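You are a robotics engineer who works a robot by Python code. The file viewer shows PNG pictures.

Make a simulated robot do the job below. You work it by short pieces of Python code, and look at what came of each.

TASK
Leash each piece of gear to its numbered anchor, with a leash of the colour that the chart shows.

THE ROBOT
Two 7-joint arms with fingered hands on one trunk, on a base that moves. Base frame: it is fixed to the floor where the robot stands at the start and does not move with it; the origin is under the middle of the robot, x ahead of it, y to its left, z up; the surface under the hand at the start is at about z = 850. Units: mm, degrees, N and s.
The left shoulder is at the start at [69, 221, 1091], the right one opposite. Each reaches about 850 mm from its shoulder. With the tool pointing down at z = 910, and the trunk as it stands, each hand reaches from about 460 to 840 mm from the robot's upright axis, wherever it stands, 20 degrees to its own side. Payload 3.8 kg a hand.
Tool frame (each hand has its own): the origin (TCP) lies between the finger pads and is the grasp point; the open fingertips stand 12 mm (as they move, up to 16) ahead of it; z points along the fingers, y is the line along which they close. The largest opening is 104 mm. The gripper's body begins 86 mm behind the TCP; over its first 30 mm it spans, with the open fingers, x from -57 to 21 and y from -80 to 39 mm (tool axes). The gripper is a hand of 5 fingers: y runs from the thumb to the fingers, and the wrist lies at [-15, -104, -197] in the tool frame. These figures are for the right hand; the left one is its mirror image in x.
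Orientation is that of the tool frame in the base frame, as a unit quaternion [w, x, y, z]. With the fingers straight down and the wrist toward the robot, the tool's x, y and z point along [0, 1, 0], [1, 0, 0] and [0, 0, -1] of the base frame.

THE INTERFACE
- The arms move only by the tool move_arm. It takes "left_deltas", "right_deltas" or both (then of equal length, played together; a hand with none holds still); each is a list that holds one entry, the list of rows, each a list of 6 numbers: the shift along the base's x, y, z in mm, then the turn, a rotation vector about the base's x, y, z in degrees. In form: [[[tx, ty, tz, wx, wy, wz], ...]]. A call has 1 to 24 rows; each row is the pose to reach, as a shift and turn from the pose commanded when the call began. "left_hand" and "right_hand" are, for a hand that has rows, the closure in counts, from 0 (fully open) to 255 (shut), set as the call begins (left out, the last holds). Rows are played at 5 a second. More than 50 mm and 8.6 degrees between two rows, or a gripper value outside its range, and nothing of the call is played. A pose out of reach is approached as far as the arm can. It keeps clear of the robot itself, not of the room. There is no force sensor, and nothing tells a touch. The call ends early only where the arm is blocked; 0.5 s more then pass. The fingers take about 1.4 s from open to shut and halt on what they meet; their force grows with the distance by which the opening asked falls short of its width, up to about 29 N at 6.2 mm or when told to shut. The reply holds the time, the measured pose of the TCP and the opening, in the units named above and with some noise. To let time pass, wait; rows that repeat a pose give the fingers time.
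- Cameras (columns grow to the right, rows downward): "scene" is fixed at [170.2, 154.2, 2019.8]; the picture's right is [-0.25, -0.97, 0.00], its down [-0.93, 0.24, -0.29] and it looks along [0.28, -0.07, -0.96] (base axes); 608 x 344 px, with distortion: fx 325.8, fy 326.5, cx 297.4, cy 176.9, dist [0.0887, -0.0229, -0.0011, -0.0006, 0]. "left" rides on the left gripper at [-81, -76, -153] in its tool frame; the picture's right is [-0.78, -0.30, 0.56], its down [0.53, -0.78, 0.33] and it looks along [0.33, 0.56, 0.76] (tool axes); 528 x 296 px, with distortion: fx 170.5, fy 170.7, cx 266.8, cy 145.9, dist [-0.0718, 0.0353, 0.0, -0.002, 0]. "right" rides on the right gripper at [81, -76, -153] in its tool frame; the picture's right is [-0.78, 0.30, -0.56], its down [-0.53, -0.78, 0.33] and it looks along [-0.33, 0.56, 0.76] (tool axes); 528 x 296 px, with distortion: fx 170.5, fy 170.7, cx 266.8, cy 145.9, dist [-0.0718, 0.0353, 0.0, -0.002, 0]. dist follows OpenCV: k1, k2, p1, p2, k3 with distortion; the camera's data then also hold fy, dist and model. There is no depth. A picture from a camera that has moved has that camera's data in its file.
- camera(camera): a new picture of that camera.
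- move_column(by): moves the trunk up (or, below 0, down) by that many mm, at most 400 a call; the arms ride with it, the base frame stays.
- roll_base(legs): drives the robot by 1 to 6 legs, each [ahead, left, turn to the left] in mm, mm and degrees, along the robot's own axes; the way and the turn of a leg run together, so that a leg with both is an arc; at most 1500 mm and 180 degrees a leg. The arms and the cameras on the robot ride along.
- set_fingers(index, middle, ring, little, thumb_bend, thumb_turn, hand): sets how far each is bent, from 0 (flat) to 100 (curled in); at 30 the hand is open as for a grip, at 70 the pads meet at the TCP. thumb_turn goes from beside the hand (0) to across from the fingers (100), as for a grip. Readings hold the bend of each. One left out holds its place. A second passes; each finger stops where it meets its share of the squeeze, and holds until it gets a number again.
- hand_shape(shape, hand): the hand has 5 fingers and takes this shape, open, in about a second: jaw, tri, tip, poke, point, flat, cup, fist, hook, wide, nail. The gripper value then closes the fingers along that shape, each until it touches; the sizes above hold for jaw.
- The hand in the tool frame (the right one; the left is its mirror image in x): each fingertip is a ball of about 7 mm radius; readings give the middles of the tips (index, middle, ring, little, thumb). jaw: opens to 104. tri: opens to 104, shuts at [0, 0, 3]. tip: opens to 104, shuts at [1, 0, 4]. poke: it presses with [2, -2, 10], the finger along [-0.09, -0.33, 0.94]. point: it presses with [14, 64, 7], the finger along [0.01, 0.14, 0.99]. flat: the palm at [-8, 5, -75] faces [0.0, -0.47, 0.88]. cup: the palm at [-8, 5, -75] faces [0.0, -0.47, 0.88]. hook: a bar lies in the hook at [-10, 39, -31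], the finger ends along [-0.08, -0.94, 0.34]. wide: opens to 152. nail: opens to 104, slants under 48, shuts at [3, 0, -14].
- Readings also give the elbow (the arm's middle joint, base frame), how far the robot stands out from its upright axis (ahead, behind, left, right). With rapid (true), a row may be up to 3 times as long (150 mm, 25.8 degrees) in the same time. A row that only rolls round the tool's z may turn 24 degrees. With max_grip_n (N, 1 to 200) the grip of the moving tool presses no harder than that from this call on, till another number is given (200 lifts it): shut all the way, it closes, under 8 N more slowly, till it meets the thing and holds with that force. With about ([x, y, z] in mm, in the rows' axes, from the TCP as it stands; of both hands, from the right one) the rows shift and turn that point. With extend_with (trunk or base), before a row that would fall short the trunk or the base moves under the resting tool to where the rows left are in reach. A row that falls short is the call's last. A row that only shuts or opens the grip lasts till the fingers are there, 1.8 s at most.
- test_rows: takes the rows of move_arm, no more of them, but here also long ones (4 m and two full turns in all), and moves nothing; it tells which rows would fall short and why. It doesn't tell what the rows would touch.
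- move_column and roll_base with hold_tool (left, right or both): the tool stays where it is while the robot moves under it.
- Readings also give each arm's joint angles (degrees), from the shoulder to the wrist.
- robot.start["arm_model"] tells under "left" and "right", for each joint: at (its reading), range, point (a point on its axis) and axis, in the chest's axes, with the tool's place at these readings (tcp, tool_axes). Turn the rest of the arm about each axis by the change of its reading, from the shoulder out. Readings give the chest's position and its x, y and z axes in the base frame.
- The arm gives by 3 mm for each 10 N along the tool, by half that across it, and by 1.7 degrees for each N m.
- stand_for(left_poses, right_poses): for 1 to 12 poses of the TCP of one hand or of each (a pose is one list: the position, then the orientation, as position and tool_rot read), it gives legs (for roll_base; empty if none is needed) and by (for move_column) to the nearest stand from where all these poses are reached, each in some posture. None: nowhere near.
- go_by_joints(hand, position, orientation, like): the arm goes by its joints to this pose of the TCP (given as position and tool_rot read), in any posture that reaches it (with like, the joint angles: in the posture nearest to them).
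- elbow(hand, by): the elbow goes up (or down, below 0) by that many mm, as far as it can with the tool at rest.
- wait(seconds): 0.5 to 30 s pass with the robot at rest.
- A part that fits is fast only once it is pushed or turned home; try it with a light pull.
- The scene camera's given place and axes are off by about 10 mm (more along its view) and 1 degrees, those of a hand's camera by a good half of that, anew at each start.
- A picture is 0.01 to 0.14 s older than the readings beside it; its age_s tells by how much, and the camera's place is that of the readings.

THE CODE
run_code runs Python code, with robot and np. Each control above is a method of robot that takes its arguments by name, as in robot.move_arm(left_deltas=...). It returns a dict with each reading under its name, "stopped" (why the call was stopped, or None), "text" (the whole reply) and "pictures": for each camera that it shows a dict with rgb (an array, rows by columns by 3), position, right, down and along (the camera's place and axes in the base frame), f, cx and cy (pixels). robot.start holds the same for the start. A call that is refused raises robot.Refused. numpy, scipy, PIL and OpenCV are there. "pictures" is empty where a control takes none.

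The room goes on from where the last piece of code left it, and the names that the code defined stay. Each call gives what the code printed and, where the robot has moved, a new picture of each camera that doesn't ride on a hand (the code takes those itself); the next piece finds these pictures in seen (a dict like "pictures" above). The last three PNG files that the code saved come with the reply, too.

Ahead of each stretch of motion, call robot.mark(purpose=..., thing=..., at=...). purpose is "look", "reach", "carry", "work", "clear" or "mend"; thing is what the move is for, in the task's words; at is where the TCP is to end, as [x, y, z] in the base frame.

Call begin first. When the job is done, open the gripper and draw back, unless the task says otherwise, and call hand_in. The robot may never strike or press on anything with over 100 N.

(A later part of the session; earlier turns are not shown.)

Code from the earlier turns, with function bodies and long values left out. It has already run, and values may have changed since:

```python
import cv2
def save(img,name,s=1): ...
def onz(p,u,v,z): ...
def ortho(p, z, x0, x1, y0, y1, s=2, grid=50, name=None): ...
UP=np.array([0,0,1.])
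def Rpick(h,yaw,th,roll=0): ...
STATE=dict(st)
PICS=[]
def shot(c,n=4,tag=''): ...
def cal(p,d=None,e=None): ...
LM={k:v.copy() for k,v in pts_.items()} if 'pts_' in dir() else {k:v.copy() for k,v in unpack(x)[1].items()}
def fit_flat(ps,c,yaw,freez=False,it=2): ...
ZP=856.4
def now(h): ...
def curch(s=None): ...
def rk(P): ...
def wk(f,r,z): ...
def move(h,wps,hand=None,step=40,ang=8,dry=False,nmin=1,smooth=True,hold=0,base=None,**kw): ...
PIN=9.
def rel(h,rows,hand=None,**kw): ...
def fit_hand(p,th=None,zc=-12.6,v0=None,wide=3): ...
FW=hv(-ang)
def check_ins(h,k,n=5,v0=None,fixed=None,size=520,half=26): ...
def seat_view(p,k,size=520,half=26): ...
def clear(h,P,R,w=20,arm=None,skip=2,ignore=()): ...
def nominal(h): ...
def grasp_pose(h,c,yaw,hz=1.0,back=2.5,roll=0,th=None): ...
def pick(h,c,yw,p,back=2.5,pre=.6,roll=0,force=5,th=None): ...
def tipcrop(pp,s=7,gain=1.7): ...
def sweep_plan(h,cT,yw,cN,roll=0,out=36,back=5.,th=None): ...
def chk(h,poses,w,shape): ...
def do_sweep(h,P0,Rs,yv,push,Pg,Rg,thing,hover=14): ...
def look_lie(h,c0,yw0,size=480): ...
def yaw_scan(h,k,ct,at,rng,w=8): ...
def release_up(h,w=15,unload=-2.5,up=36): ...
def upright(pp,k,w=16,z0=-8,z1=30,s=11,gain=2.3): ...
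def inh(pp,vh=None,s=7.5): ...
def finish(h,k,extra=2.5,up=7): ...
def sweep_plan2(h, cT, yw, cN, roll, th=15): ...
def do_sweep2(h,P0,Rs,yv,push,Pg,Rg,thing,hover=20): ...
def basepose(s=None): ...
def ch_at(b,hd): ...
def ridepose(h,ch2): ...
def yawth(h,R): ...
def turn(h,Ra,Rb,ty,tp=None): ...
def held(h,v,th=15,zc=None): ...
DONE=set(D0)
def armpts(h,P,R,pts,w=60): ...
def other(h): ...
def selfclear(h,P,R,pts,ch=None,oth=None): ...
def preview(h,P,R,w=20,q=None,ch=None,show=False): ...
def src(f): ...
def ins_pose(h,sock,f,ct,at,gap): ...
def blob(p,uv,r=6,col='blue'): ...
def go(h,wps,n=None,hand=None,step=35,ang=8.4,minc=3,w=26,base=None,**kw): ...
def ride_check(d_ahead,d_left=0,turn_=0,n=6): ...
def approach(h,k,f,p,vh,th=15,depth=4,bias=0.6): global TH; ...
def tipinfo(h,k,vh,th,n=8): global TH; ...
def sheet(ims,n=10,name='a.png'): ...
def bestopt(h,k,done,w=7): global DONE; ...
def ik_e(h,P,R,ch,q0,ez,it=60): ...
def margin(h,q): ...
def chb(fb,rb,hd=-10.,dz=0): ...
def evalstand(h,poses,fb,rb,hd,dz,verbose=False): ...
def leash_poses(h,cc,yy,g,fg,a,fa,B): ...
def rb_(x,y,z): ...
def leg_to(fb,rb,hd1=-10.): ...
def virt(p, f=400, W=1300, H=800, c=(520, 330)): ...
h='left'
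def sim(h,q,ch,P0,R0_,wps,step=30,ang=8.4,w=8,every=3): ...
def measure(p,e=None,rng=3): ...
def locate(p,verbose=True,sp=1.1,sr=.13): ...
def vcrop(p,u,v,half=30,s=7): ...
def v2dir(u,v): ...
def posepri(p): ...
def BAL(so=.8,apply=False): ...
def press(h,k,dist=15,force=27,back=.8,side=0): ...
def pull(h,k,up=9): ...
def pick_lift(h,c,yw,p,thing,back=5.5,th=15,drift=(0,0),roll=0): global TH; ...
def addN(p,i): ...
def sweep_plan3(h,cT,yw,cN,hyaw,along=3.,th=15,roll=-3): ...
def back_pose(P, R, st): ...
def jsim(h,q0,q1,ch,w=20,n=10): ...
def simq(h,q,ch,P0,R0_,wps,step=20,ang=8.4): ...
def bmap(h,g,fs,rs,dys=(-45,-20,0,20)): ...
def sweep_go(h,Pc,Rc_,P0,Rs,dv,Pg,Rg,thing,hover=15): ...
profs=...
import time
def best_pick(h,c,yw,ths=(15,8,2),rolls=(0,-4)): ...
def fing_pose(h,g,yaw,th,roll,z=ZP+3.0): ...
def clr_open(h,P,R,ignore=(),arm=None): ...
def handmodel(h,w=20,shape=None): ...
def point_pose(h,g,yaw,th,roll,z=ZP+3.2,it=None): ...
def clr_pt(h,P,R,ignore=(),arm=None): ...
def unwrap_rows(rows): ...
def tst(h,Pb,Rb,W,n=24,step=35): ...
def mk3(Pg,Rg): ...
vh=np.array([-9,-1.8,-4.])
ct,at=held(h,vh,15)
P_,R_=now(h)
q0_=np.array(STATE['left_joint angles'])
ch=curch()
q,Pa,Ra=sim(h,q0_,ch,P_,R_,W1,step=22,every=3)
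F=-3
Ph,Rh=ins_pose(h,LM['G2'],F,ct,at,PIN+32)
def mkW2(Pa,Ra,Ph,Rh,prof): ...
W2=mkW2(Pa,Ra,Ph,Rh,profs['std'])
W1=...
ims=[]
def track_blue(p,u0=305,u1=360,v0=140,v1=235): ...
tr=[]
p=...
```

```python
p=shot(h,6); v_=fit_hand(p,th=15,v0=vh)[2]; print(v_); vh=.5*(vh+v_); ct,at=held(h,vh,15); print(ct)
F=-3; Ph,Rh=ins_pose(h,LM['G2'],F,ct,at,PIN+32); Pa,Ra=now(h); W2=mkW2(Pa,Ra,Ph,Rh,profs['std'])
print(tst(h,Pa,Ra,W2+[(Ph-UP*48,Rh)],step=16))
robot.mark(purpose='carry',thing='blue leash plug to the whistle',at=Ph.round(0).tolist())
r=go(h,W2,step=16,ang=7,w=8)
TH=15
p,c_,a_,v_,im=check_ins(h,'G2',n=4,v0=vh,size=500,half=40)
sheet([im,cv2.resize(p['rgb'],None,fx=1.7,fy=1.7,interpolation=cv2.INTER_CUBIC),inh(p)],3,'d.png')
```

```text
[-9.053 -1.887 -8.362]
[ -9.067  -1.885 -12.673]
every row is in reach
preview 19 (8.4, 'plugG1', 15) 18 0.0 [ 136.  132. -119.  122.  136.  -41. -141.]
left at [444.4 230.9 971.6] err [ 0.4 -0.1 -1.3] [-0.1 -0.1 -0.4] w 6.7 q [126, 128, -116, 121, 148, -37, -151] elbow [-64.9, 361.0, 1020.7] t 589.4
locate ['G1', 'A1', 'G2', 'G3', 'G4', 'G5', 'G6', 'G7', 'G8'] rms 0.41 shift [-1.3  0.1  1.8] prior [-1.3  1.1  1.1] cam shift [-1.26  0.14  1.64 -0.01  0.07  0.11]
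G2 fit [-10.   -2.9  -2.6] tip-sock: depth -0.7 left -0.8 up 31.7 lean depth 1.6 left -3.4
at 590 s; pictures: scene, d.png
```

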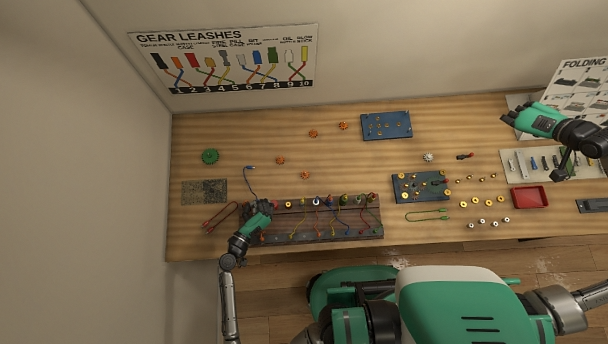

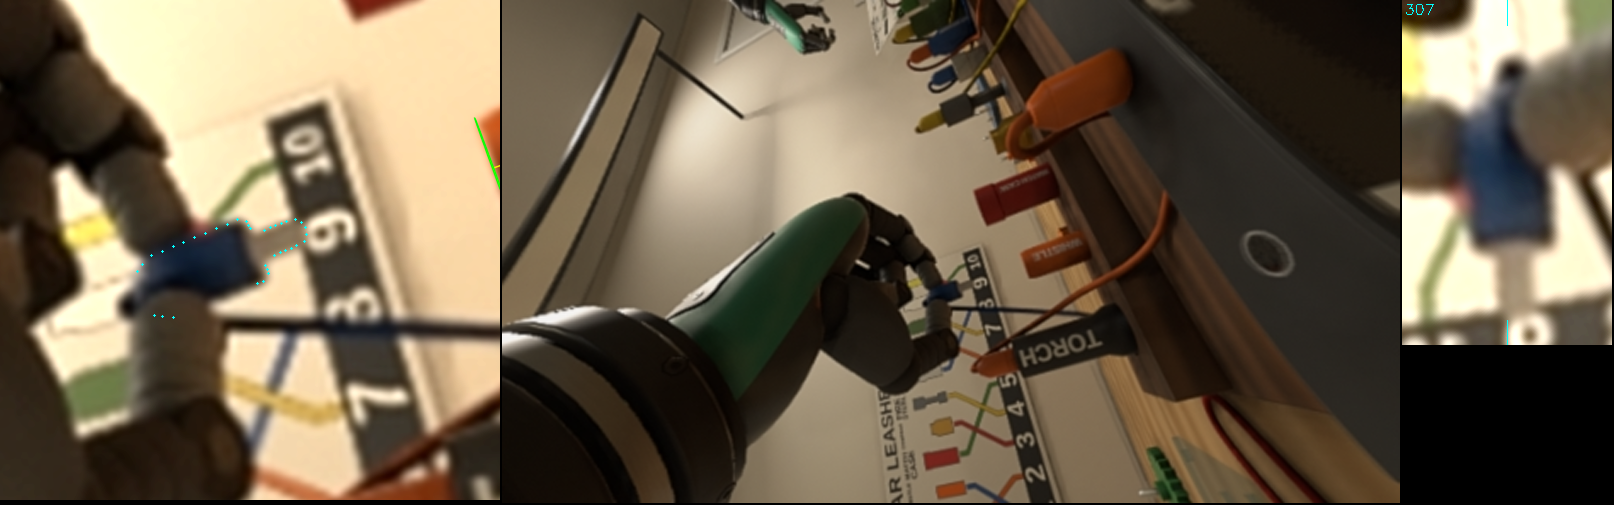

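```python
vh=np.array([-9.6,-2.6,-4.]); ct,at=held(h,vh,15); print(ct,[x for x in yaw_scan(h,'G2',ct,at,range(-8,3,2),w=5)])
P_,R_,q=p['loc']; los=(LM['G2']-q['position'])*[1,1,0]; los/=np.linalg.norm(los)
Pi,Ri=ins_pose(h,LM['G2']-los*.2,F,ct,at,PIN+5); print(clear(h,Pi-UP*19,Ri,5,ignore=('G2','G1','G3','plugG1')))
r=move(h,[(Pi+UP*12,Ri),(Pi,Ri)],step=10,ang=3,base=(P_,R_))
p,v_,los,lat=tipinfo(h,'G2',vh,15)
sheet([inh(PICS[-2]),inh(p),upright(p,'G2',w=16,z0=-8,z1=34,s=16,gain=1.7),upright(p,'G2',w=64,z0=-20,z1=55,s=6,gain=1.7)],10)
```

```text
[ -8.874  -1.875 -11.303] [(-8, [(-0.6, 'G1'), (3.4, 'G3')]), (-6, [(-0.1, 'G1'), (2.4, 'G3')]), (-4, [(0.4, 'G1'), (1.3, 'G3')]), (-2, [(0.3, 'G3'), (1.0, 'G1')]), (0, [(-0.5, 'G3'), (1.7, 'G1')]), (2, [(-1.3, 'G3'), (2.5, 'G1')])]
[(8.2, 'table', 62), (14.5, 'board', 62), (15.6, 'rail', 62)]
left at [443.6 230.5 943.9] err [ 1.2 -0.5 -2.1] [ 0.3 -0.1  0.1] w 6.7 q [129, 130, -120, 122, 143, -37, -152] t 591.8
["left joints allow a turn about the tool's z of: [120.0, -40.0]"]
locate ['G1', 'N1', 'G2', 'G3', 'G5', 'G6', 'G7'] rms 0.34 shift [-0.5  0.6  2.7] prior [-0.2  0.6  0.9] cam shift [-0.29  0.81  2.5  -0.05  0.12  0.12]
loc [443.1 231.1 946.6] depth 0.5 left 0.0 up 5.8
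cam [443.6 230.5 943.9] depth 1.2 left -0.3 up 3.1
read [444.  231.5 945.1] depth 1.1 left 0.8 up 4.3
fk [442.6 231.4 945.4] depth -0.1 left 0.0 up 4.6
fit [-8.8 -2.3 -2.8] held [ -8.2  -1.7 -11.5] tips [-2.6, 10.4, -13.1] [-2.2, -12.8, -14.4] los [ 0.87 -0.49  0.  ] cam [276. 318. 895.]
at 592 s; pictures: scene, a.png
```

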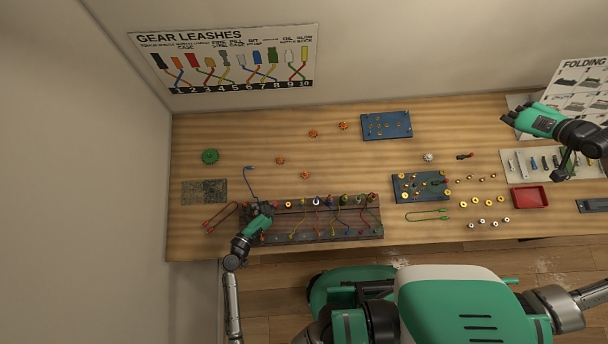

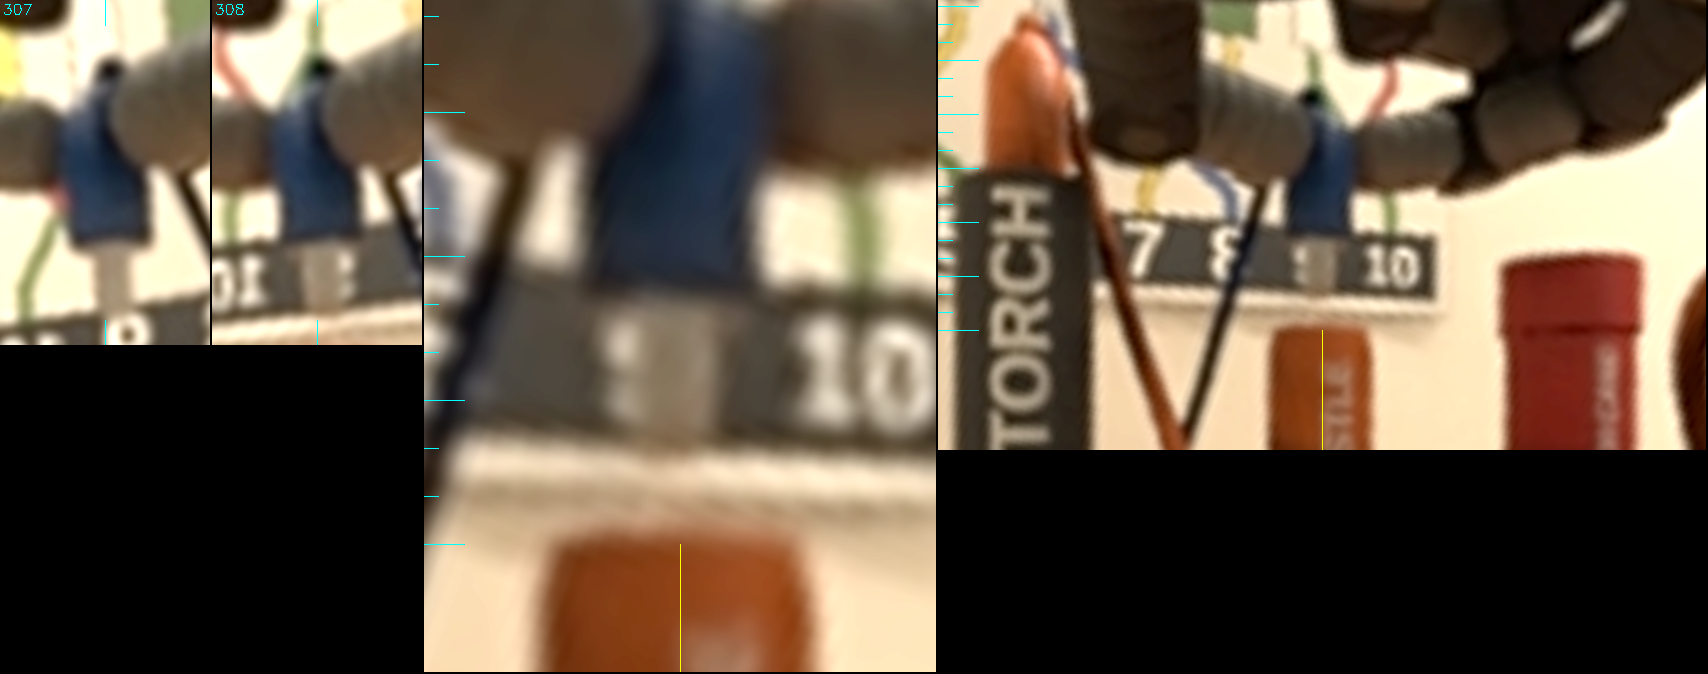

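```python
robot.mark(purpose='work',thing='leash plug into whistle',at=[443,231,928])
s_=-los*.7
r=rel(h,[s_-UP*3,s_-UP*5.5,s_-UP*7.7,s_-UP*9.8],max_grip_n=13)
p=shot(h,8); print(locate(p)[0].round(1))
sheet([inh(PICS[-2]),inh(p),upright(p,'G2',w=16,z0=-8,z1=34,s=16,gain=2.2),upright(p,'G2',w=64,z0=-20,z1=55,s=6,gain=1.7)],10)
```

```text
left at [443.2 232.2 937.1] moved [-0.5  1.8 -6.8] [-0.1  0.   0. ] w 6.3 tips [-4.3, 8.5, -14.4] [-2.2, -12.4, -16.0] t 593.1
locate ['N1', 'G2', 'N2', 'G5', 'G6', 'G7', 'G8'] rms 0.41 shift [-1.7 -0.6  1.6] prior [-0.9  0.3  0.3] cam shift [-1.47 -0.19  1.57 -0.12  0.07  0.1 ]
[441.5 231.7 938.6]
at 593 s; pictures: scene, a.png
```

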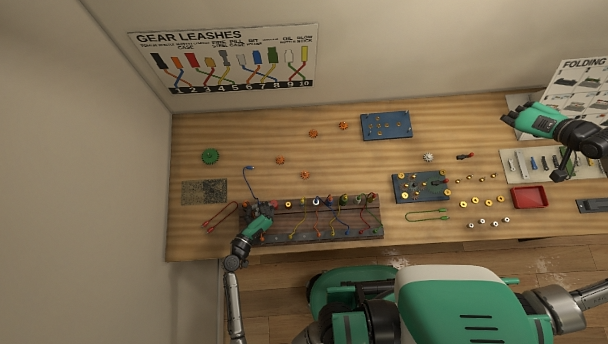

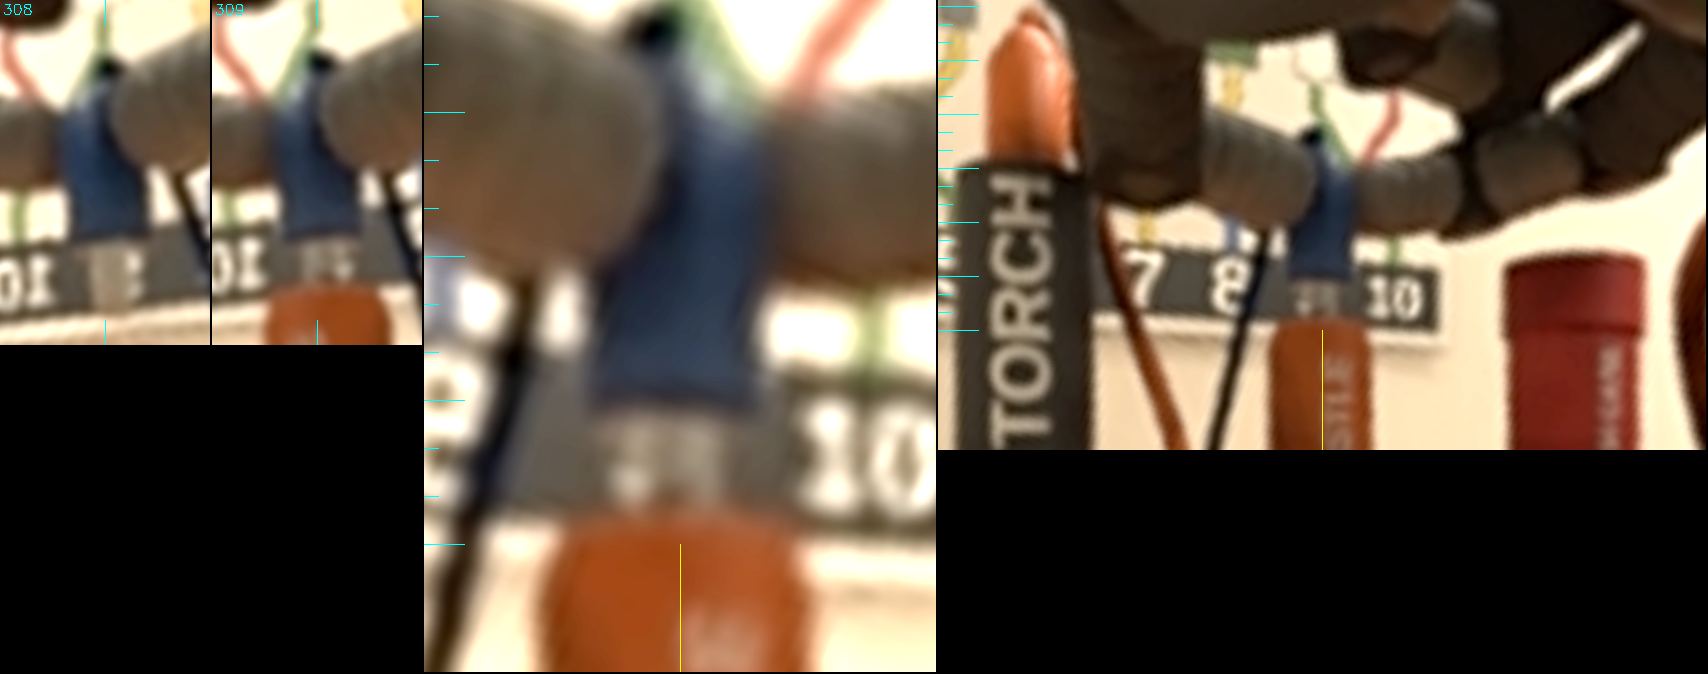

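```python
r=rel(h,[[0,0,0],-UP*2.2-los*.2,-UP*4.4-los*.4,-UP*6.5-los*.5],max_grip_n=27)
p=shot(h,8); print(locate(p)[0].round(1))
sheet([inh(PICS[-2]),inh(p),upright(p,'G2',w=16,z0=-8,z1=34,s=16,gain=2.2),upright(p,'G2',w=64,z0=-20,z1=55,s=6,gain=1.7)],10)
```

```text
left at [442.3 230.7 932.2] moved [-0.9 -1.6 -4.9] [ 0.1 -0.1 -0.1] w 4.9 tips [-4.3, 8.5, -14.4] [-0.9, -10.7, -16.3] t 594.4
locate ['N1', 'G2', 'N2', 'G5', 'G6', 'G7', 'G8'] rms 0.31 shift [-1.8  0.5  2.7] prior [-1.   1.1  1. ] cam shift [-1.63  0.69  2.6  -0.07  0.08  0.11]
[440.5 231.2 934.9]
at 594 s; pictures: scene, a.png
```

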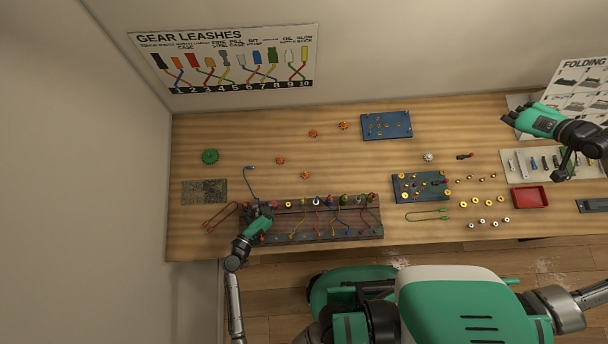

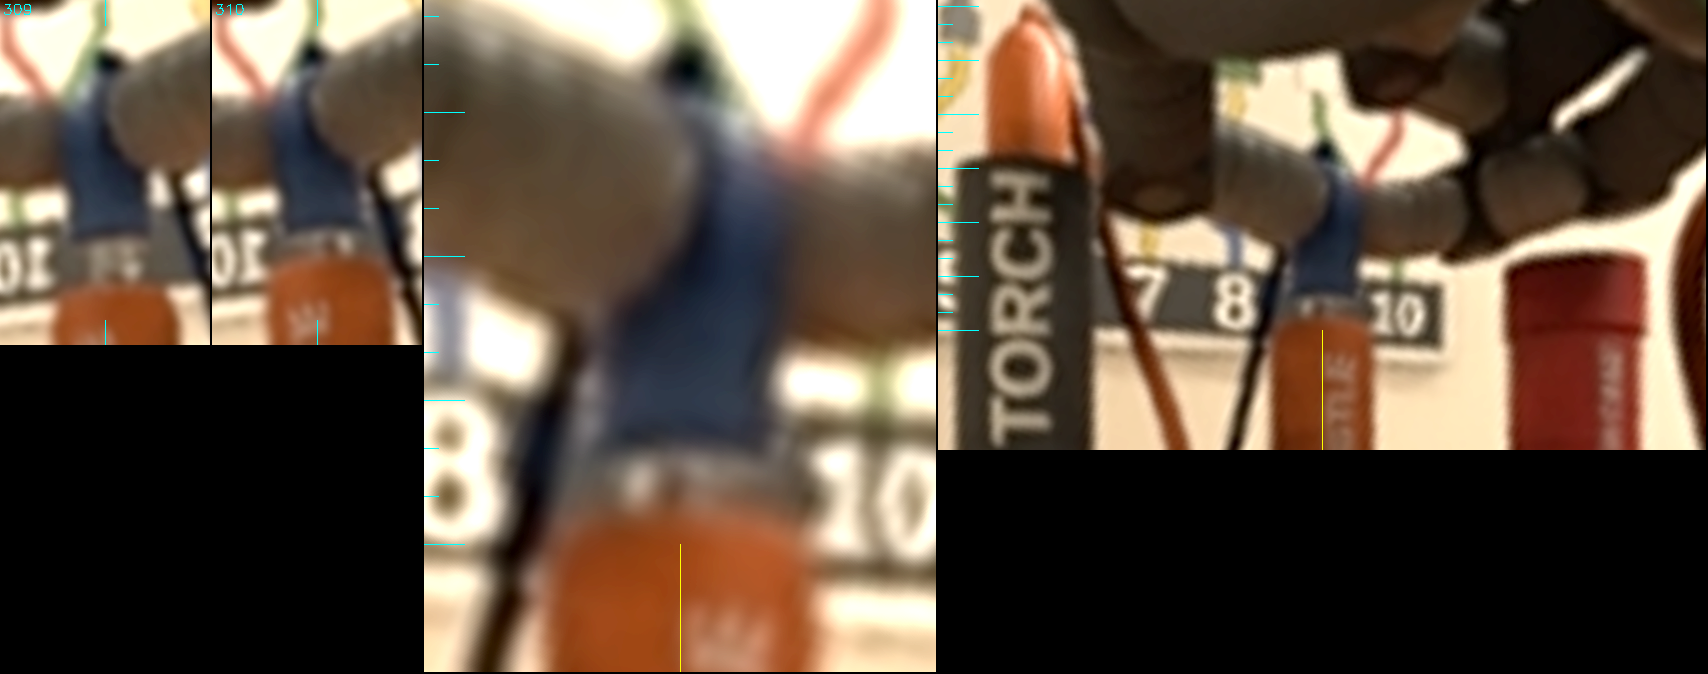

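```python
s_=lat*1.0+los*.5
r=rel(h,[s_*.6-UP*1.5,s_-UP*4,s_-UP*6.5,s_-UP*8.5],max_grip_n=29)
p=shot(h,8); print(locate(p)[0].round(1))
sheet([inh(PICS[-2]),inh(p),upright(p,'G2',w=16,z0=-8,z1=34,s=16,gain=2.2),upright(p,'G2',w=64,z0=-20,z1=55,s=6,gain=1.7)],10)
```

```text
left at [442.7 231.9 927.4] moved [ 0.4  1.2 -4.8] [-0.2 -0.1  0.1] w 4.2 tips [-4.0, 8.6, -13.4] [-0.9, -10.7, -16.3] t 595.4
locate ['N1', 'G2', 'N2', 'G5', 'G6', 'G7'] rms 0.30 shift [-0.9  0.2  1.9] prior [-0.7  0.6  0.8] cam shift [-0.96  0.18  2.06 -0.01 -0.02  0.09]
[441.8 232.1 929.3]
at 595 s; pictures: scene, a.png
```

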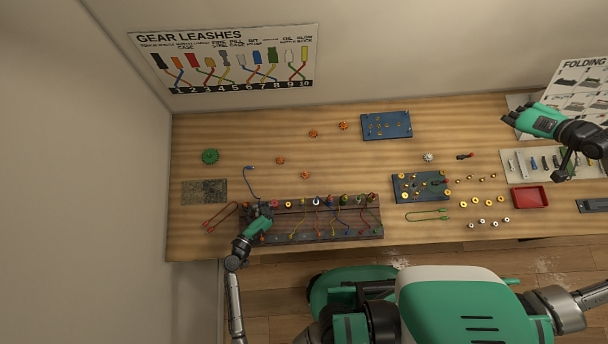

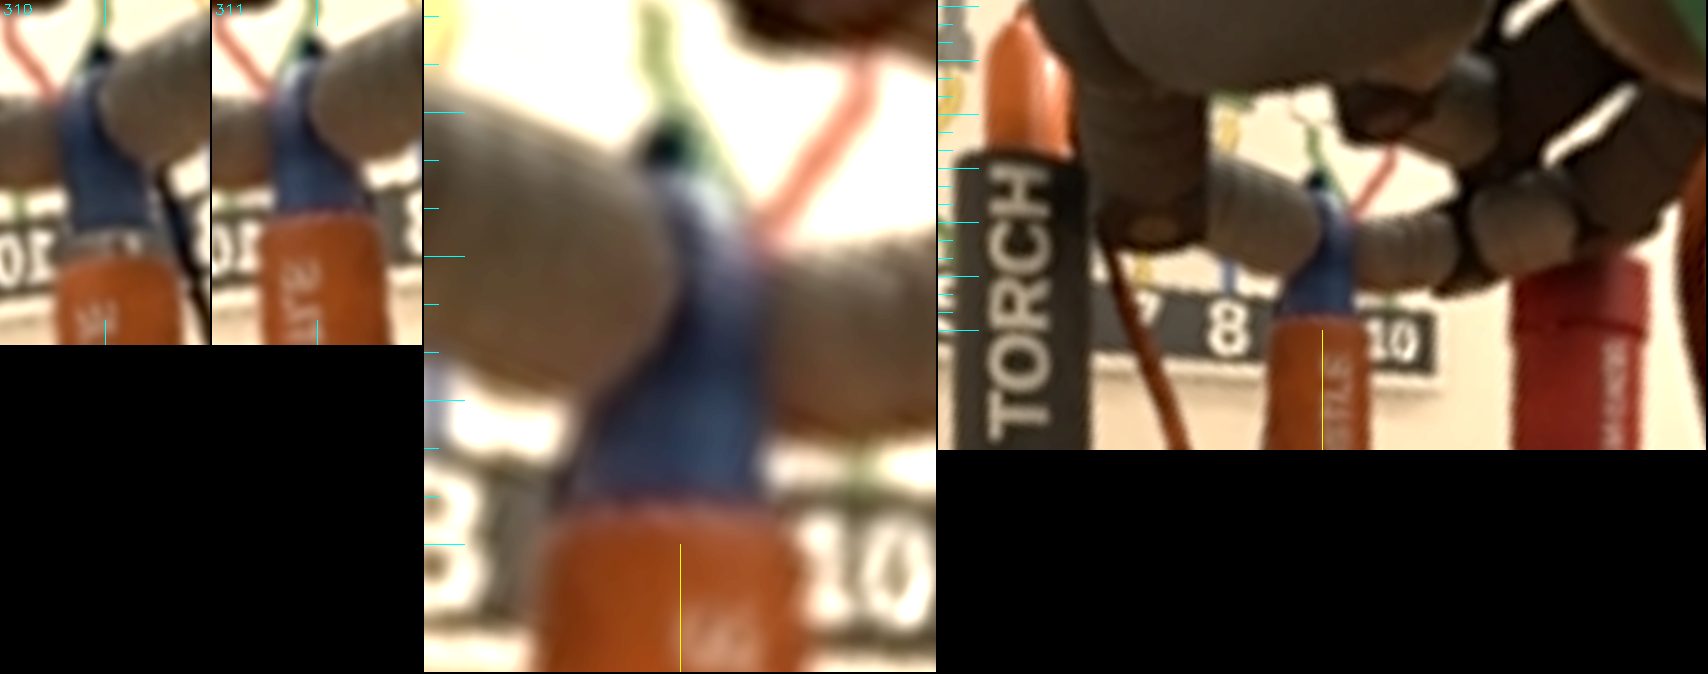

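```python
P_,R_=now(h); f_=R_[:,2]*[1,1,0]; f_/=np.linalg.norm(f_)
robot.mark(purpose='clear',thing='blue leash plug',at=(P_-f_*11+UP*46).round(0).tolist())
r=rel(h,[UP*3,UP*5.5])
r=rel(h,[UP*0,UP*.5-f_*.5,UP*1-f_*1.5,UP*3-f_*4,UP*12-f_*8,UP*28-f_*10,UP*46-f_*11],hand=int(round(255*(1-12.5/104))))
DONE.add('G2')
p=shot(h,8); locate(p); ps=shot('scene',10); print(STATE['left_joint angles'])
cB,yB=fit_flat([cal(ps)],onz(cal(ps),250,167,ZP),-30)[:2]; print(cB,yB,np.round(rk(cB)))
sheet([upright(p,'G2',gain=1.7),seat_view(p,'G2',418),upright(p,'G2',w=64,z0=-20,z1=50,s=6,gain=1.7),ortho(cal(ps),ZP,400,680,120,380,s=1.6)])
```

```text
left at [442.6 232.  927.8] moved [-0.1  0.2  0.4] [0.1 0.3 0. ] w 3.9 tips [-4.0, 7.8, -13.2] [-0.9, -10.7, -16.3] t 596.1
left at [432.4 235.1 972. ] moved [-10.3   3.1  44.2] [-0.   0.1  0. ] w 13.6 tips [-3.4, 14.9, -12.8] [-2.1, -15.3, -16.5] t 598.9
locate ['G1', 'A1', 'G2', 'G3', 'A3', 'G5', 'G6', 'G7', 'G8'] rms 0.37 shift [-1.1 -2.3  1.4] prior [-0.5 -0.7  0.1] cam shift [-1.04 -2.12  1.47 -0.07  0.02  0.15]
[129.6, 132.4, -114.8, 124.1, 138.5, -40.5, -144.4]
[593.929 245.648 856.63 ] -101.8451560277085 [159.   6.]
at 599 s; pictures: scene, a.png
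```

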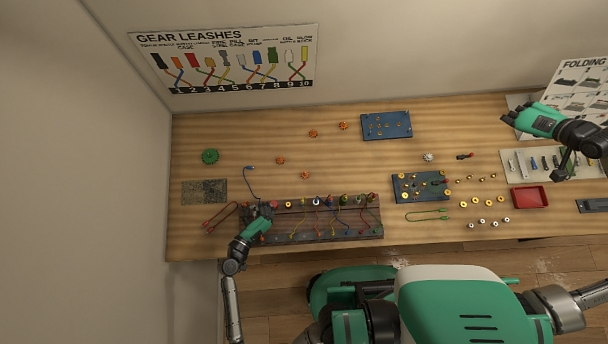

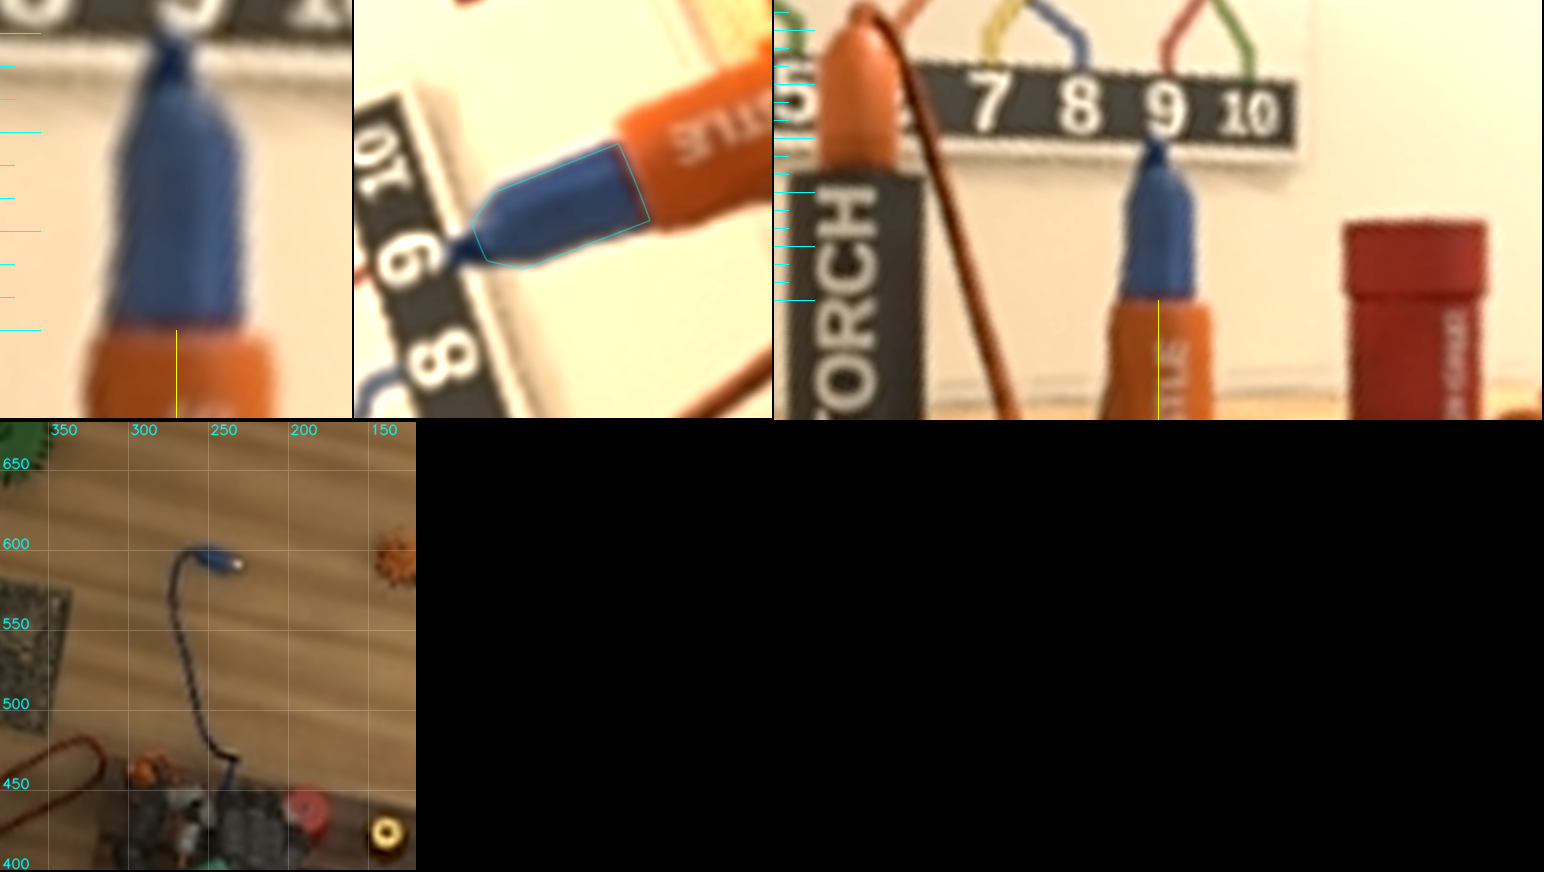

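```python
THB=15; RO=0
Pg,Rg=grasp_pose(h,cB,yB,hz=.9,back=5.5,th=THB); print(clear(h,Pg,Rg,24,ignore=('table',)))
Pb,Rb=now(h)
W3=[(Pb+UP*22+FW*14,turn(h,Rb,Rg,.04,.25)),(wk(70,34,1014),turn(h,Rb,Rg,.35,.7)),(Pg+UP*110-FW*14,turn(h,Rb,Rg,.88,.96)),(Pg+UP*55,Rg),(Pg+UP*30,Rg)]
print(tst(h,Pb,Rb,W3+[(Pg,Rg)]))
robot.mark(purpose='reach',thing='free plug of the blue leash',at=Pg.round(0).tolist())
r=go(h,W3,hand=200,step=30)
p,c,yw,im=look_lie(h,cB,yB); sheet([im,cv2.resize(p['rgb'],None,fx=1.6,fy=1.6)],2)
```

```text
[(47.8, 'ob4', 40), (52.2, 'plugG1', 57), (65.1, 'G1', 57)]
every row is in reach
preview 17 (13.8, 'plugG1', 15) 0 0.0 [ 85.  75. -74.  73. 105. -53.  -6.]
left at [594.2 246.8 871.7] err [-1. -3. -1.] [0.2 0.1 0.2] w 22.4 q [91, 76, -82, 74, 106, -52, -6] elbow [178.8, 345.6, 1076.5] t 602.9
lie [593.7 242.8 856.6] -107.3 was [593.9 245.6 856.6] -101.8
at 603 s; pictures: scene, a.png
```

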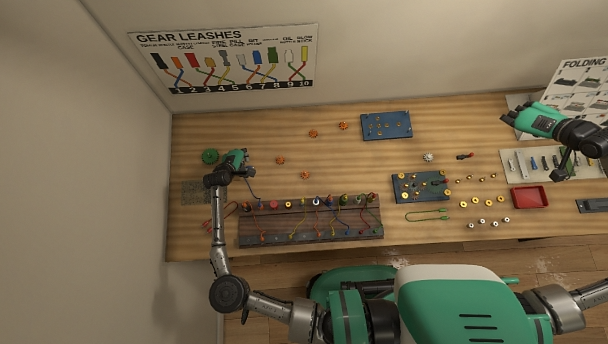

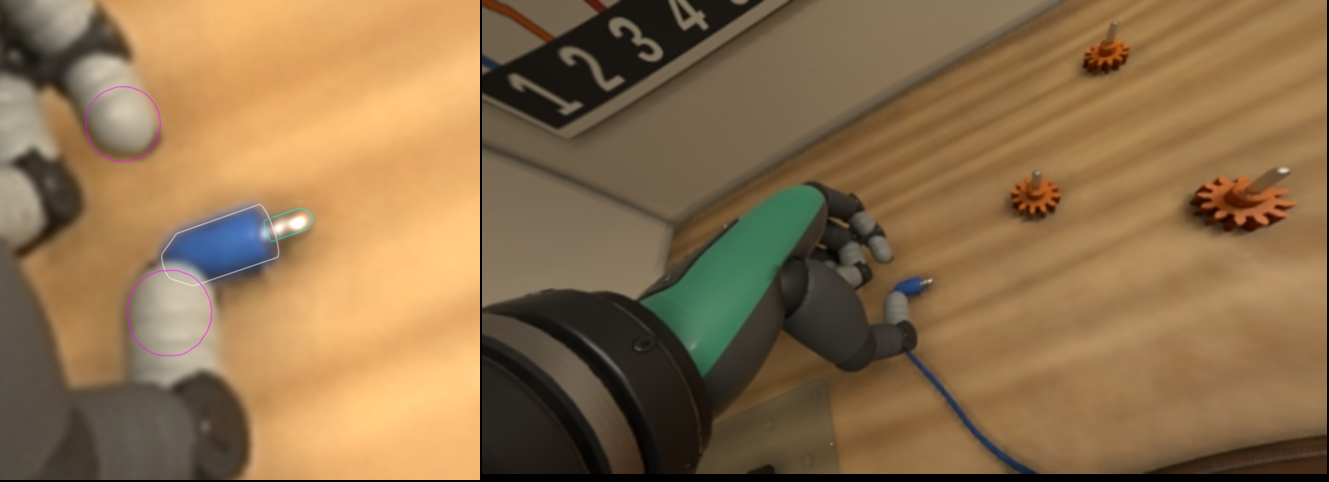

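```python
Pg,Rg=grasp_pose(h,c,-106,hz=.9,back=5.5,th=THB)
r=move(h,[(Pg+UP*14,Rg)],step=6,ang=3)
p,c,yw,im=look_lie(h,c,yw); save(im,'b.png')
assert abs(yw+106)<5
p,vh=pick_lift(h,c,yw+1,p,'free plug of the blue leash',back=5.3,th=THB,drift=(-10,0))
```

```text
left at [595.6 247.  856.8] err [0.3 0.2 0.1] [0.1 0.  0.1] w 22.4 q [89, 74, -81, 70, 111, -52, -14] t 603.8
["left joints allow a turn about the tool's z of: [40.0, -130.0]"]
lie [593.7 242.7 856.6] -110.3 was [593.7 242.8 856.6] -107.3
left at [595.3 247.3 843. ] err [-0.2  0.9  0.3] [ 0.1  0.1 -0.1] w 22.7 q [86, 72, -80, 66, 114, -53, -21] t 604.7
["left joints allow a turn about the tool's z of: [30.0, -130.0]"]
left at [595.2 247.2 842.8] moved [-0.1 -0.1 -0.2] [0. 0. 0.] w 10.5 tips [-3.1, 10.3, -13.0] [-3.5, -14.1, -15.1] t 605.5
left at [585.3 247.3 887.8] moved [-10.    0.1  45. ] [-0.  0. -0.] w 6.7 tips [-2.9, 9.1, -13.0] [-2.9, -12.8, -15.3] t 607.1
in hand [-6.4 -1.6 -7.2] [ -6.5  -1.7 -12.7]
at 607 s; pictures: scene, b.png, a.png
```

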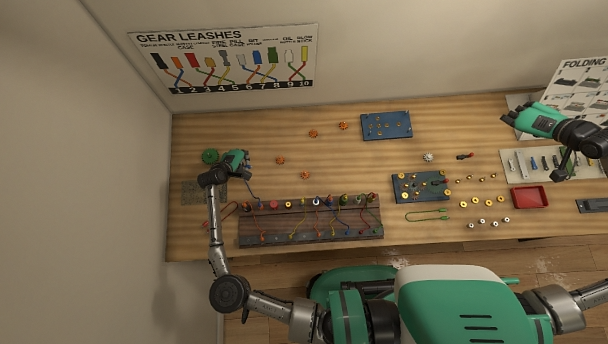

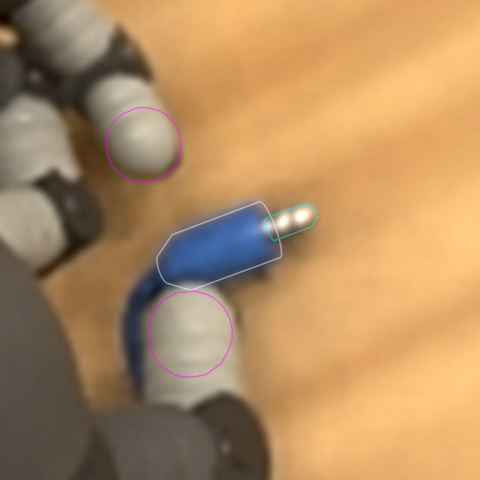

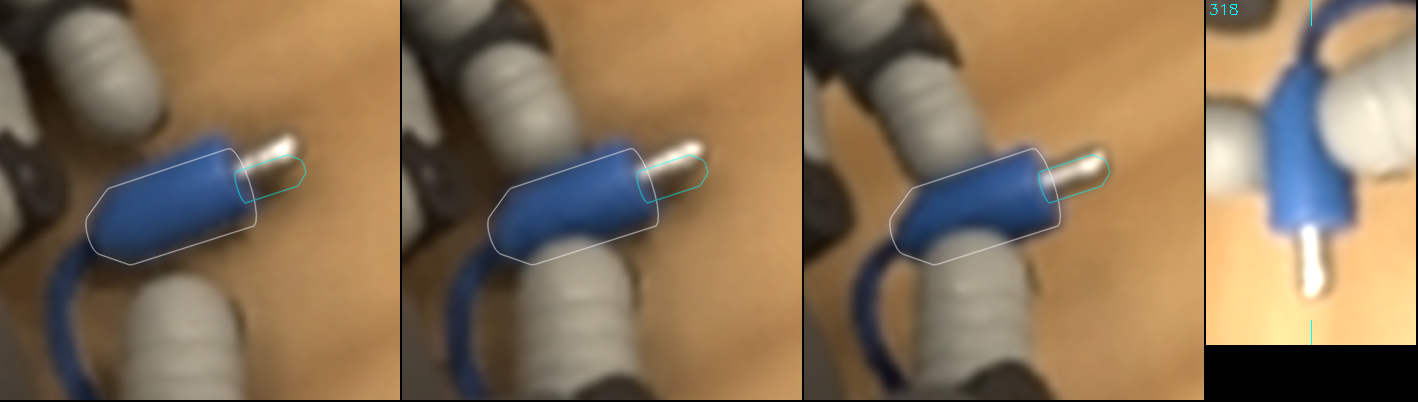

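```python
vh=np.array([-6.5,-1.6,-5.]); ct,at=held(h,vh,THB)
P_,R_=now(h); q0_=np.array(STATE['left_joint angles']); ch=curch()
print(yaw_scan(h,'A1',ct,at,(-35,-28,-21,-14),w=16))
for F in (-26,-18):
  Ph,Rh=ins_pose(h,LM['A1'],F,ct,at,PIN+36)
  W=[(wk(138,18,935),turn(h,R_,Rh,.08,.04)),(wk(122,34,995),turn(h,R_,Rh,.3,.15)),(wk(98,46,1048),turn(h,R_,Rh,.6,.35)),(wk(55,50,1072),turn(h,R_,Rh,.85,.55))]
  o1=simq(h,q0_,ch,P_,R_,W); print(o1); Pa,Ra=W[-1]
  W2=[(wk(-10,50,1074),turn(h,Ra,Rh,.6,.4)),(wk(-68,38,1045),turn(h,Ra,Rh,1,.8)),(wk(-104,12,995),Rh),(Ph+UP*18,Rh),(Ph,Rh)]
  for ez in (None,1060,1030,1000,970):
    qq=np.array(o1[0],float)
    if ez: qq,e,pts=ik_e(h,Pa,Ra,ch,qq,ez)
    print(F,ez,qq.round(),simq(h,qq,ch,Pa,Ra,W2+[(Ph-UP*45,Rh)]))
```

```text
[(-35, [(15.4, 'plugA2'), (22.5, 'board')]), (-28, [(11.8, 'plugA2'), (22.7, 'board')]), (-21, [(8.6, 'plugA2'), (22.9, 'board')]), (-14, [(5.4, 'plugA2'), (22.9, 'board')])]
([93, 91, -58, 92, 130, -80, -94], 33, 184, 0, 1105)
-26 None [ 93.  91. -58.  92. 130. -80. -94.] ([146, 141, -121, 99, 139, -89, -161], 6, 184, 0, 934)
-26 1060 [ 170.   92. -133.   92.  128.  -81.  -93.] ([146, 141, -121, 99, 139, -89, -161], 6, 183, 0, 934)
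-26 1030 [ 170.   92. -133.   92.  128.  -81.  -93.] ([146, 141, -121, 99, 139, -89, -161], 6, 183, 0, 934)
-26 1000 [ 170.   92. -133.   92.  128.  -81.  -93.] ([146, 141, -121, 99, 139, -89, -161], 6, 183, 0, 934)
-26 970 [ 170.   92. -133.   92.  128.  -81.  -93.] ([146, 141, -121, 99, 139, -89, -161], 6, 183, 0, 934)
([95, 94, -60, 97, 127, -74, -87], 36, 183, 0, 1106)
-18 None [ 95.  94. -60.  97. 127. -74. -87.] ([144, 146, -119, 105, 137, -81, -159], 1, 185, 0, 930)
-18 1060 [ 170.   95. -130.   97.  122.  -78.  -85.] ([144, 146, -119, 105, 137, -81, -159], 1, 184, 0, 930)
-18 1030 [ 170.   95. -130.   97.  122.  -78.  -85.] ([144, 146, -119, 105, 137, -81, -159], 1, 184, 0, 930)
-18 1000 [ 170.   95. -130.   97.  122.  -78.  -85.] ([144, 146, -119, 105, 137, -81, -159], 1, 184, 0, 930)
-18 970 [ 170.   95. -130.   97.  122.  -78.  -85.] ([144, 146, -119, 105, 137, -81, -159], 1, 184, 0, 930)
at 607 s; pictures: none, as the robot has not moved
```

```python
def mkWA(F):
  Ph,Rh=ins_pose(h,LM['A1'],F,ct,at,PIN+36)
  return [(wk(138,18,935),turn(h,R_,Rh,.08,.04)),(wk(122,34,995),turn(h,R_,Rh,.3,.15)),(wk(98,46,1048),turn(h,R_,Rh,.6,.35)),(wk(55,50,1072),turn(h,R_,Rh,.85,.55)),
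     (wk(-10,50,1074),turn(h,R_,Rh,.95,.73)),(wk(-68,38,1045),turn(h,R_,Rh,1,.91)),(wk(-104,12,995),Rh),(Ph+UP*18,Rh),(Ph,Rh)]
for F in (-34,-30,-24):
  W=mkWA(F); Ph,Rh=W[-1]; We=W+[(Ph-UP*53,Rh)]
  print(F,simq(h,q0_,ch,P_,R_,We),tst(h,P_,R_,We))
  for ez in (1040,1010,985):
    qq,e,pts=ik_e(h,P_,R_,ch,q0_,ez); print('  now',ez,qq.round(),int(pts[3][2]),simq(h,qq,ch,P_,R_,We))
  o=simq(h,q0_,ch,P_,R_,W[:2])
  for ez in (1050,1020,990):
    qq,e,pts=ik_e(h,*W[1],ch,np.array(o[0],float),ez); print('  w1',o[0],ez,qq.round(),int(pts[3][2]),simq(h,qq,ch,*W[1],We[2:]))
```

```text
-34 ([149, 135, -125, 92, 140, -96, -165], 7, 184, 0, 941) every row is in reach
  now 1040 [ 64.  71. -42.  71.  98. -65. -14.] 1040 ([149, 135, -125, 92, 140, -96, -165], 4, 184, 0, 941)
  now 1010 [ 54.  65. -23.  71.  88. -72. -13.] 1010 ([149, 135, -125, 92, 140, -96, -165], 3, 184, 0, 941)
  now 985 [ 50.  58. -10.  71.  79. -78. -14.] 985 ([149, 135, -125, 92, 140, -96, -165], 3, 185, 0, 941)
  w1 [97, 74, -67, 75, 108, -79, -38] 1050 [ 72.  66. -30.  75.  93. -89. -36.] 1050 ([149, 135, -125, 92, 140, -96, -165], 4, 185, 0, 941)
  w1 [97, 74, -67, 75, 108, -79, -38] 1020 [ 65.  58. -13.  75.  82. -97. -36.] 1020 ([-11, 34, 58, 92, 124, -109, -153], 6, 189, 0, 876)
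  w1 [97, 74, -67, 75, 108, -79, -38] 990 [  64.   46.    3.   75.   65. -108.  -39.] 990 ([-11, 34, 58, 92, 124, -109, -153], 6, 192, 0, 876)
-30 ([148, 138, -124, 95, 139, -93, -164], 8, 183, 0, 936) every row is in reach
  now 1040 [ 64.  71. -42.  71.  98. -65. -14.] 1040 ([148, 138, -124, 95, 139, -93, -164], 7, 184, 0, 936)
  now 1010 [ 54.  65. -23.  71.  88. -72. -13.] 1010 ([148, 138, -124, 95, 139, -93, -164], 6, 185, 0, 937)
  now 985 [ 50.  58. -10.  71.  79. -78. -14.] 985 ([148, 138, -124, 95, 139, -93, -164], 6, 186, 0, 937)
  w1 [97, 74, -67, 76, 107, -78, -36] 1050 [ 72.  67. -30.  76.  93. -88. -34.] 1050 ([148, 138, -124, 95, 139, -93, -164], 6, 184, 0, 936)
  w1 [97, 74, -67, 76, 107, -78, -36] 1020 [ 65.  58. -13.  76.  82. -96. -35.] 1019 ([-11, 31, 60, 95, 123, -107, -152], 8, 186, 0, 868)
  w1 [97, 74, -67, 76, 107, -78, -36] 990 [  63.   47.    3.   76.   66. -107.  -38.] 989 ([-11, 31, 60, 95, 122, -107, -152], 8, 194, 0, 868)
-24 ([146, 142, -122, 100, 138, -87, -162], 5, 183, 0, 931) every row is in reach
  now 1040 [ 64.  71. -42.  71.  98. -65. -14.] 1040 ([146, 142, -122, 100, 138, -87, -162], 5, 184, 0, 931)
  now 1010 [ 54.  65. -23.  71.  88. -72. -13.] 1010 ([146, 142, -122, 100, 138, -87, -162], 5, 184, 0, 931)
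  now 985 [ 50.  58. -10.  71.  79. -78. -14.] 985 ([146, 142, -122, 100, 138, -87, -162], 5, 185, 0, 931)
  w1 [97, 75, -67, 77, 107, -77, -34] 1050 [ 71.  67. -29.  77.  93. -87. -32.] 1050 ([146, 142, -122, 100, 138, -87, -162], 5, 184, 0, 931)
  w1 [97, 75, -67, 77, 107, -77, -34] 1020 [ 64.  59. -13.  77.  82. -95. -33.] 1020 ([-11, 27, 62, 100, 120, -103, -149], 12, 186, 0, 858)
  w1 [97, 75, -67, 77, 107, -77, -34] 990 [  62.   48.    2.   77.   67. -105.  -36.] 989 ([-11, 27, 62, 100, 120, -103, -149], 11, 196, 0, 858)
at 607 s; pictures: scene
```

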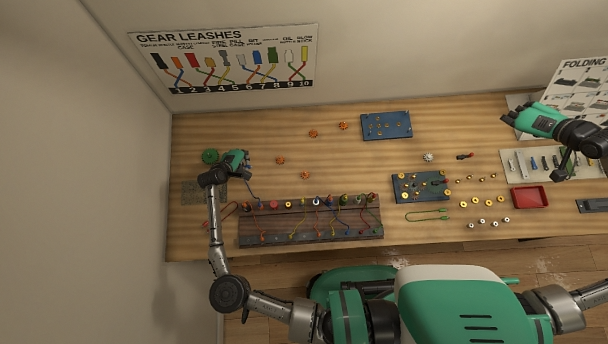

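```python
F=-29; W=mkWA(F); Ph,Rh=W[-1]
robot.mark(purpose='carry',thing='blue leash plug to anchor 1',at=Ph.round(0).tolist())
r=go(h,W,step=22,ang=7,w=7)
TH=THB
p,c_,a_,v_,im=check_ins(h,'A1',v0=vh,size=500,half=34)
sheet([im,cv2.resize(p['rgb'],None,fx=1.7,fy=1.7,interpolation=cv2.INTER_CUBIC),inh(p)],3,'d.png')
```

```text
preview 27 (35.7, 'plugA2', 3) 26 0.0 [ 146.  137. -117.  100.  142.  -92. -156.]
left at [342.7 291.8 939.1] err [ 1.3 -0.3  0.3] [0.1 0.  0. ] w 5.9 q [141, 135, -116, 100, 145, -90, -159] elbow [-65.9, 335.5, 964.7] t 613.4
locate ['N1', 'G2', 'N2', 'G3', 'G4', 'G5', 'G6', 'G7', 'G8', 'G9', 'G10'] rms 0.31 shift [-1.5  1.   1.6] prior [-0.8  1.   0.8] cam shift [-1.26  1.1   1.41 -0.05  0.09  0.14]
A1 fit [-7.7 -1.5 -5.8] tip-sock: depth -1.3 left 0.0 up 37.0 lean depth -0.4 left 0.7
at 614 s; pictures: scene, d.png
```

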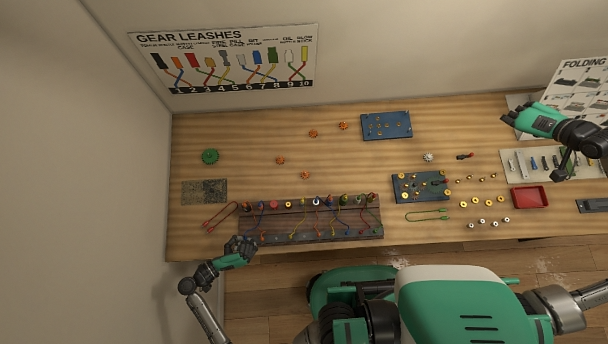

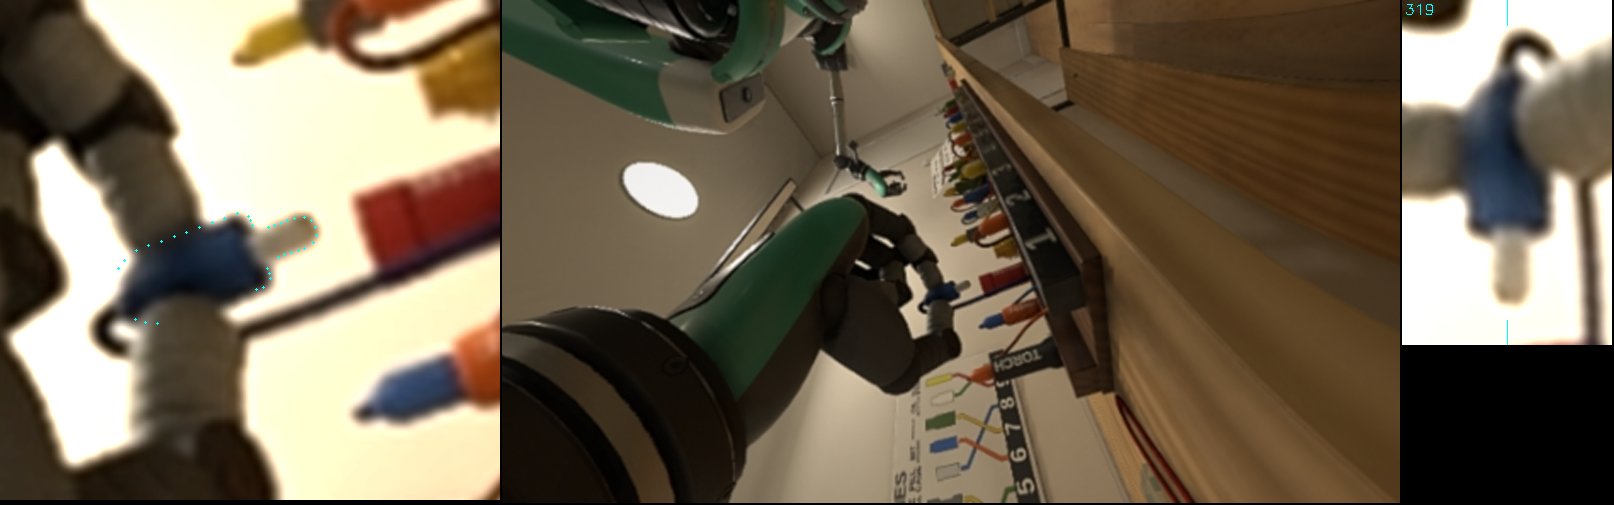

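```python
vh=.8*v_+.2*vh; ct,at=held(h,vh,THB)
P_,R_,q=p['loc']; los=(LM['A1']-q['position'])*[1,1,0]; los/=np.linalg.norm(los); print(ct,np.round(rk(q['position'])))
Pi,Ri=ins_pose(h,LM['A1']-los*.3,F,ct,at,PIN+5); print(clear(h,Pi-UP*17,Ri,5,ignore=('A1','rail')))
r=move(h,[(Pi+UP*13,Ri),(Pi,Ri)],step=10,ang=3,base=(P_,R_))
p,v_,los,lat=tipinfo(h,'A1',vh,THB)
sheet([inh(PICS[-2]),inh(p),upright(p,'A1',w=16,z0=-8,z1=34,s=16,gain=1.7),cv2.resize(p['rgb'],None,fx=1.5,fy=1.5,interpolation=cv2.INTER_CUBIC)],10)
```

```text
[ -7.564  -1.654 -12.824] [-236. -123.]
[(11.4, 'plugA2', 27), (20.2, 'board', 15), (30.1, 'table', 15)]
left at [343.8 292.5 905.9] err [ 2.1  0.4 -2.9] [ 0.2 -0.2  0. ] w 5.9 q [142, 136, -121, 97, 144, -90, -163] t 614.9
["left joints allow a turn about the tool's z of: [30.0, -50.0]"]
locate ['G1', 'N1', 'G2', 'N2', 'G3', 'G7', 'G8', 'G10'] rms 0.35 shift [-1.5 -0.3  3.6] prior [-1.2  1.3  1.4] cam shift [-1.61 -0.46  3.39  0.07  0.06  0.15]
loc [342.3 292.2 909.4] depth -0.3 left 1.0 up 5.2
cam [343.8 292.5 905.9] depth 0.3 left 2.4 up 1.7
read [342.3 294.1 906.6] depth -1.9 left 2.1 up 2.4
fk [341.9 294.7 909.3] depth -2.6 left 2.1 up 5.1
fit [-7.3 -1.6 -7. ] held [ -7.5  -1.7 -12.9] tips [-4.7, 8.9, -13.6] [-2.9, -12.8, -15.3] los [ 0.58 -0.82  0.  ] cam [230. 442. 856.]
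at 615 s; pictures: scene, a.png
```

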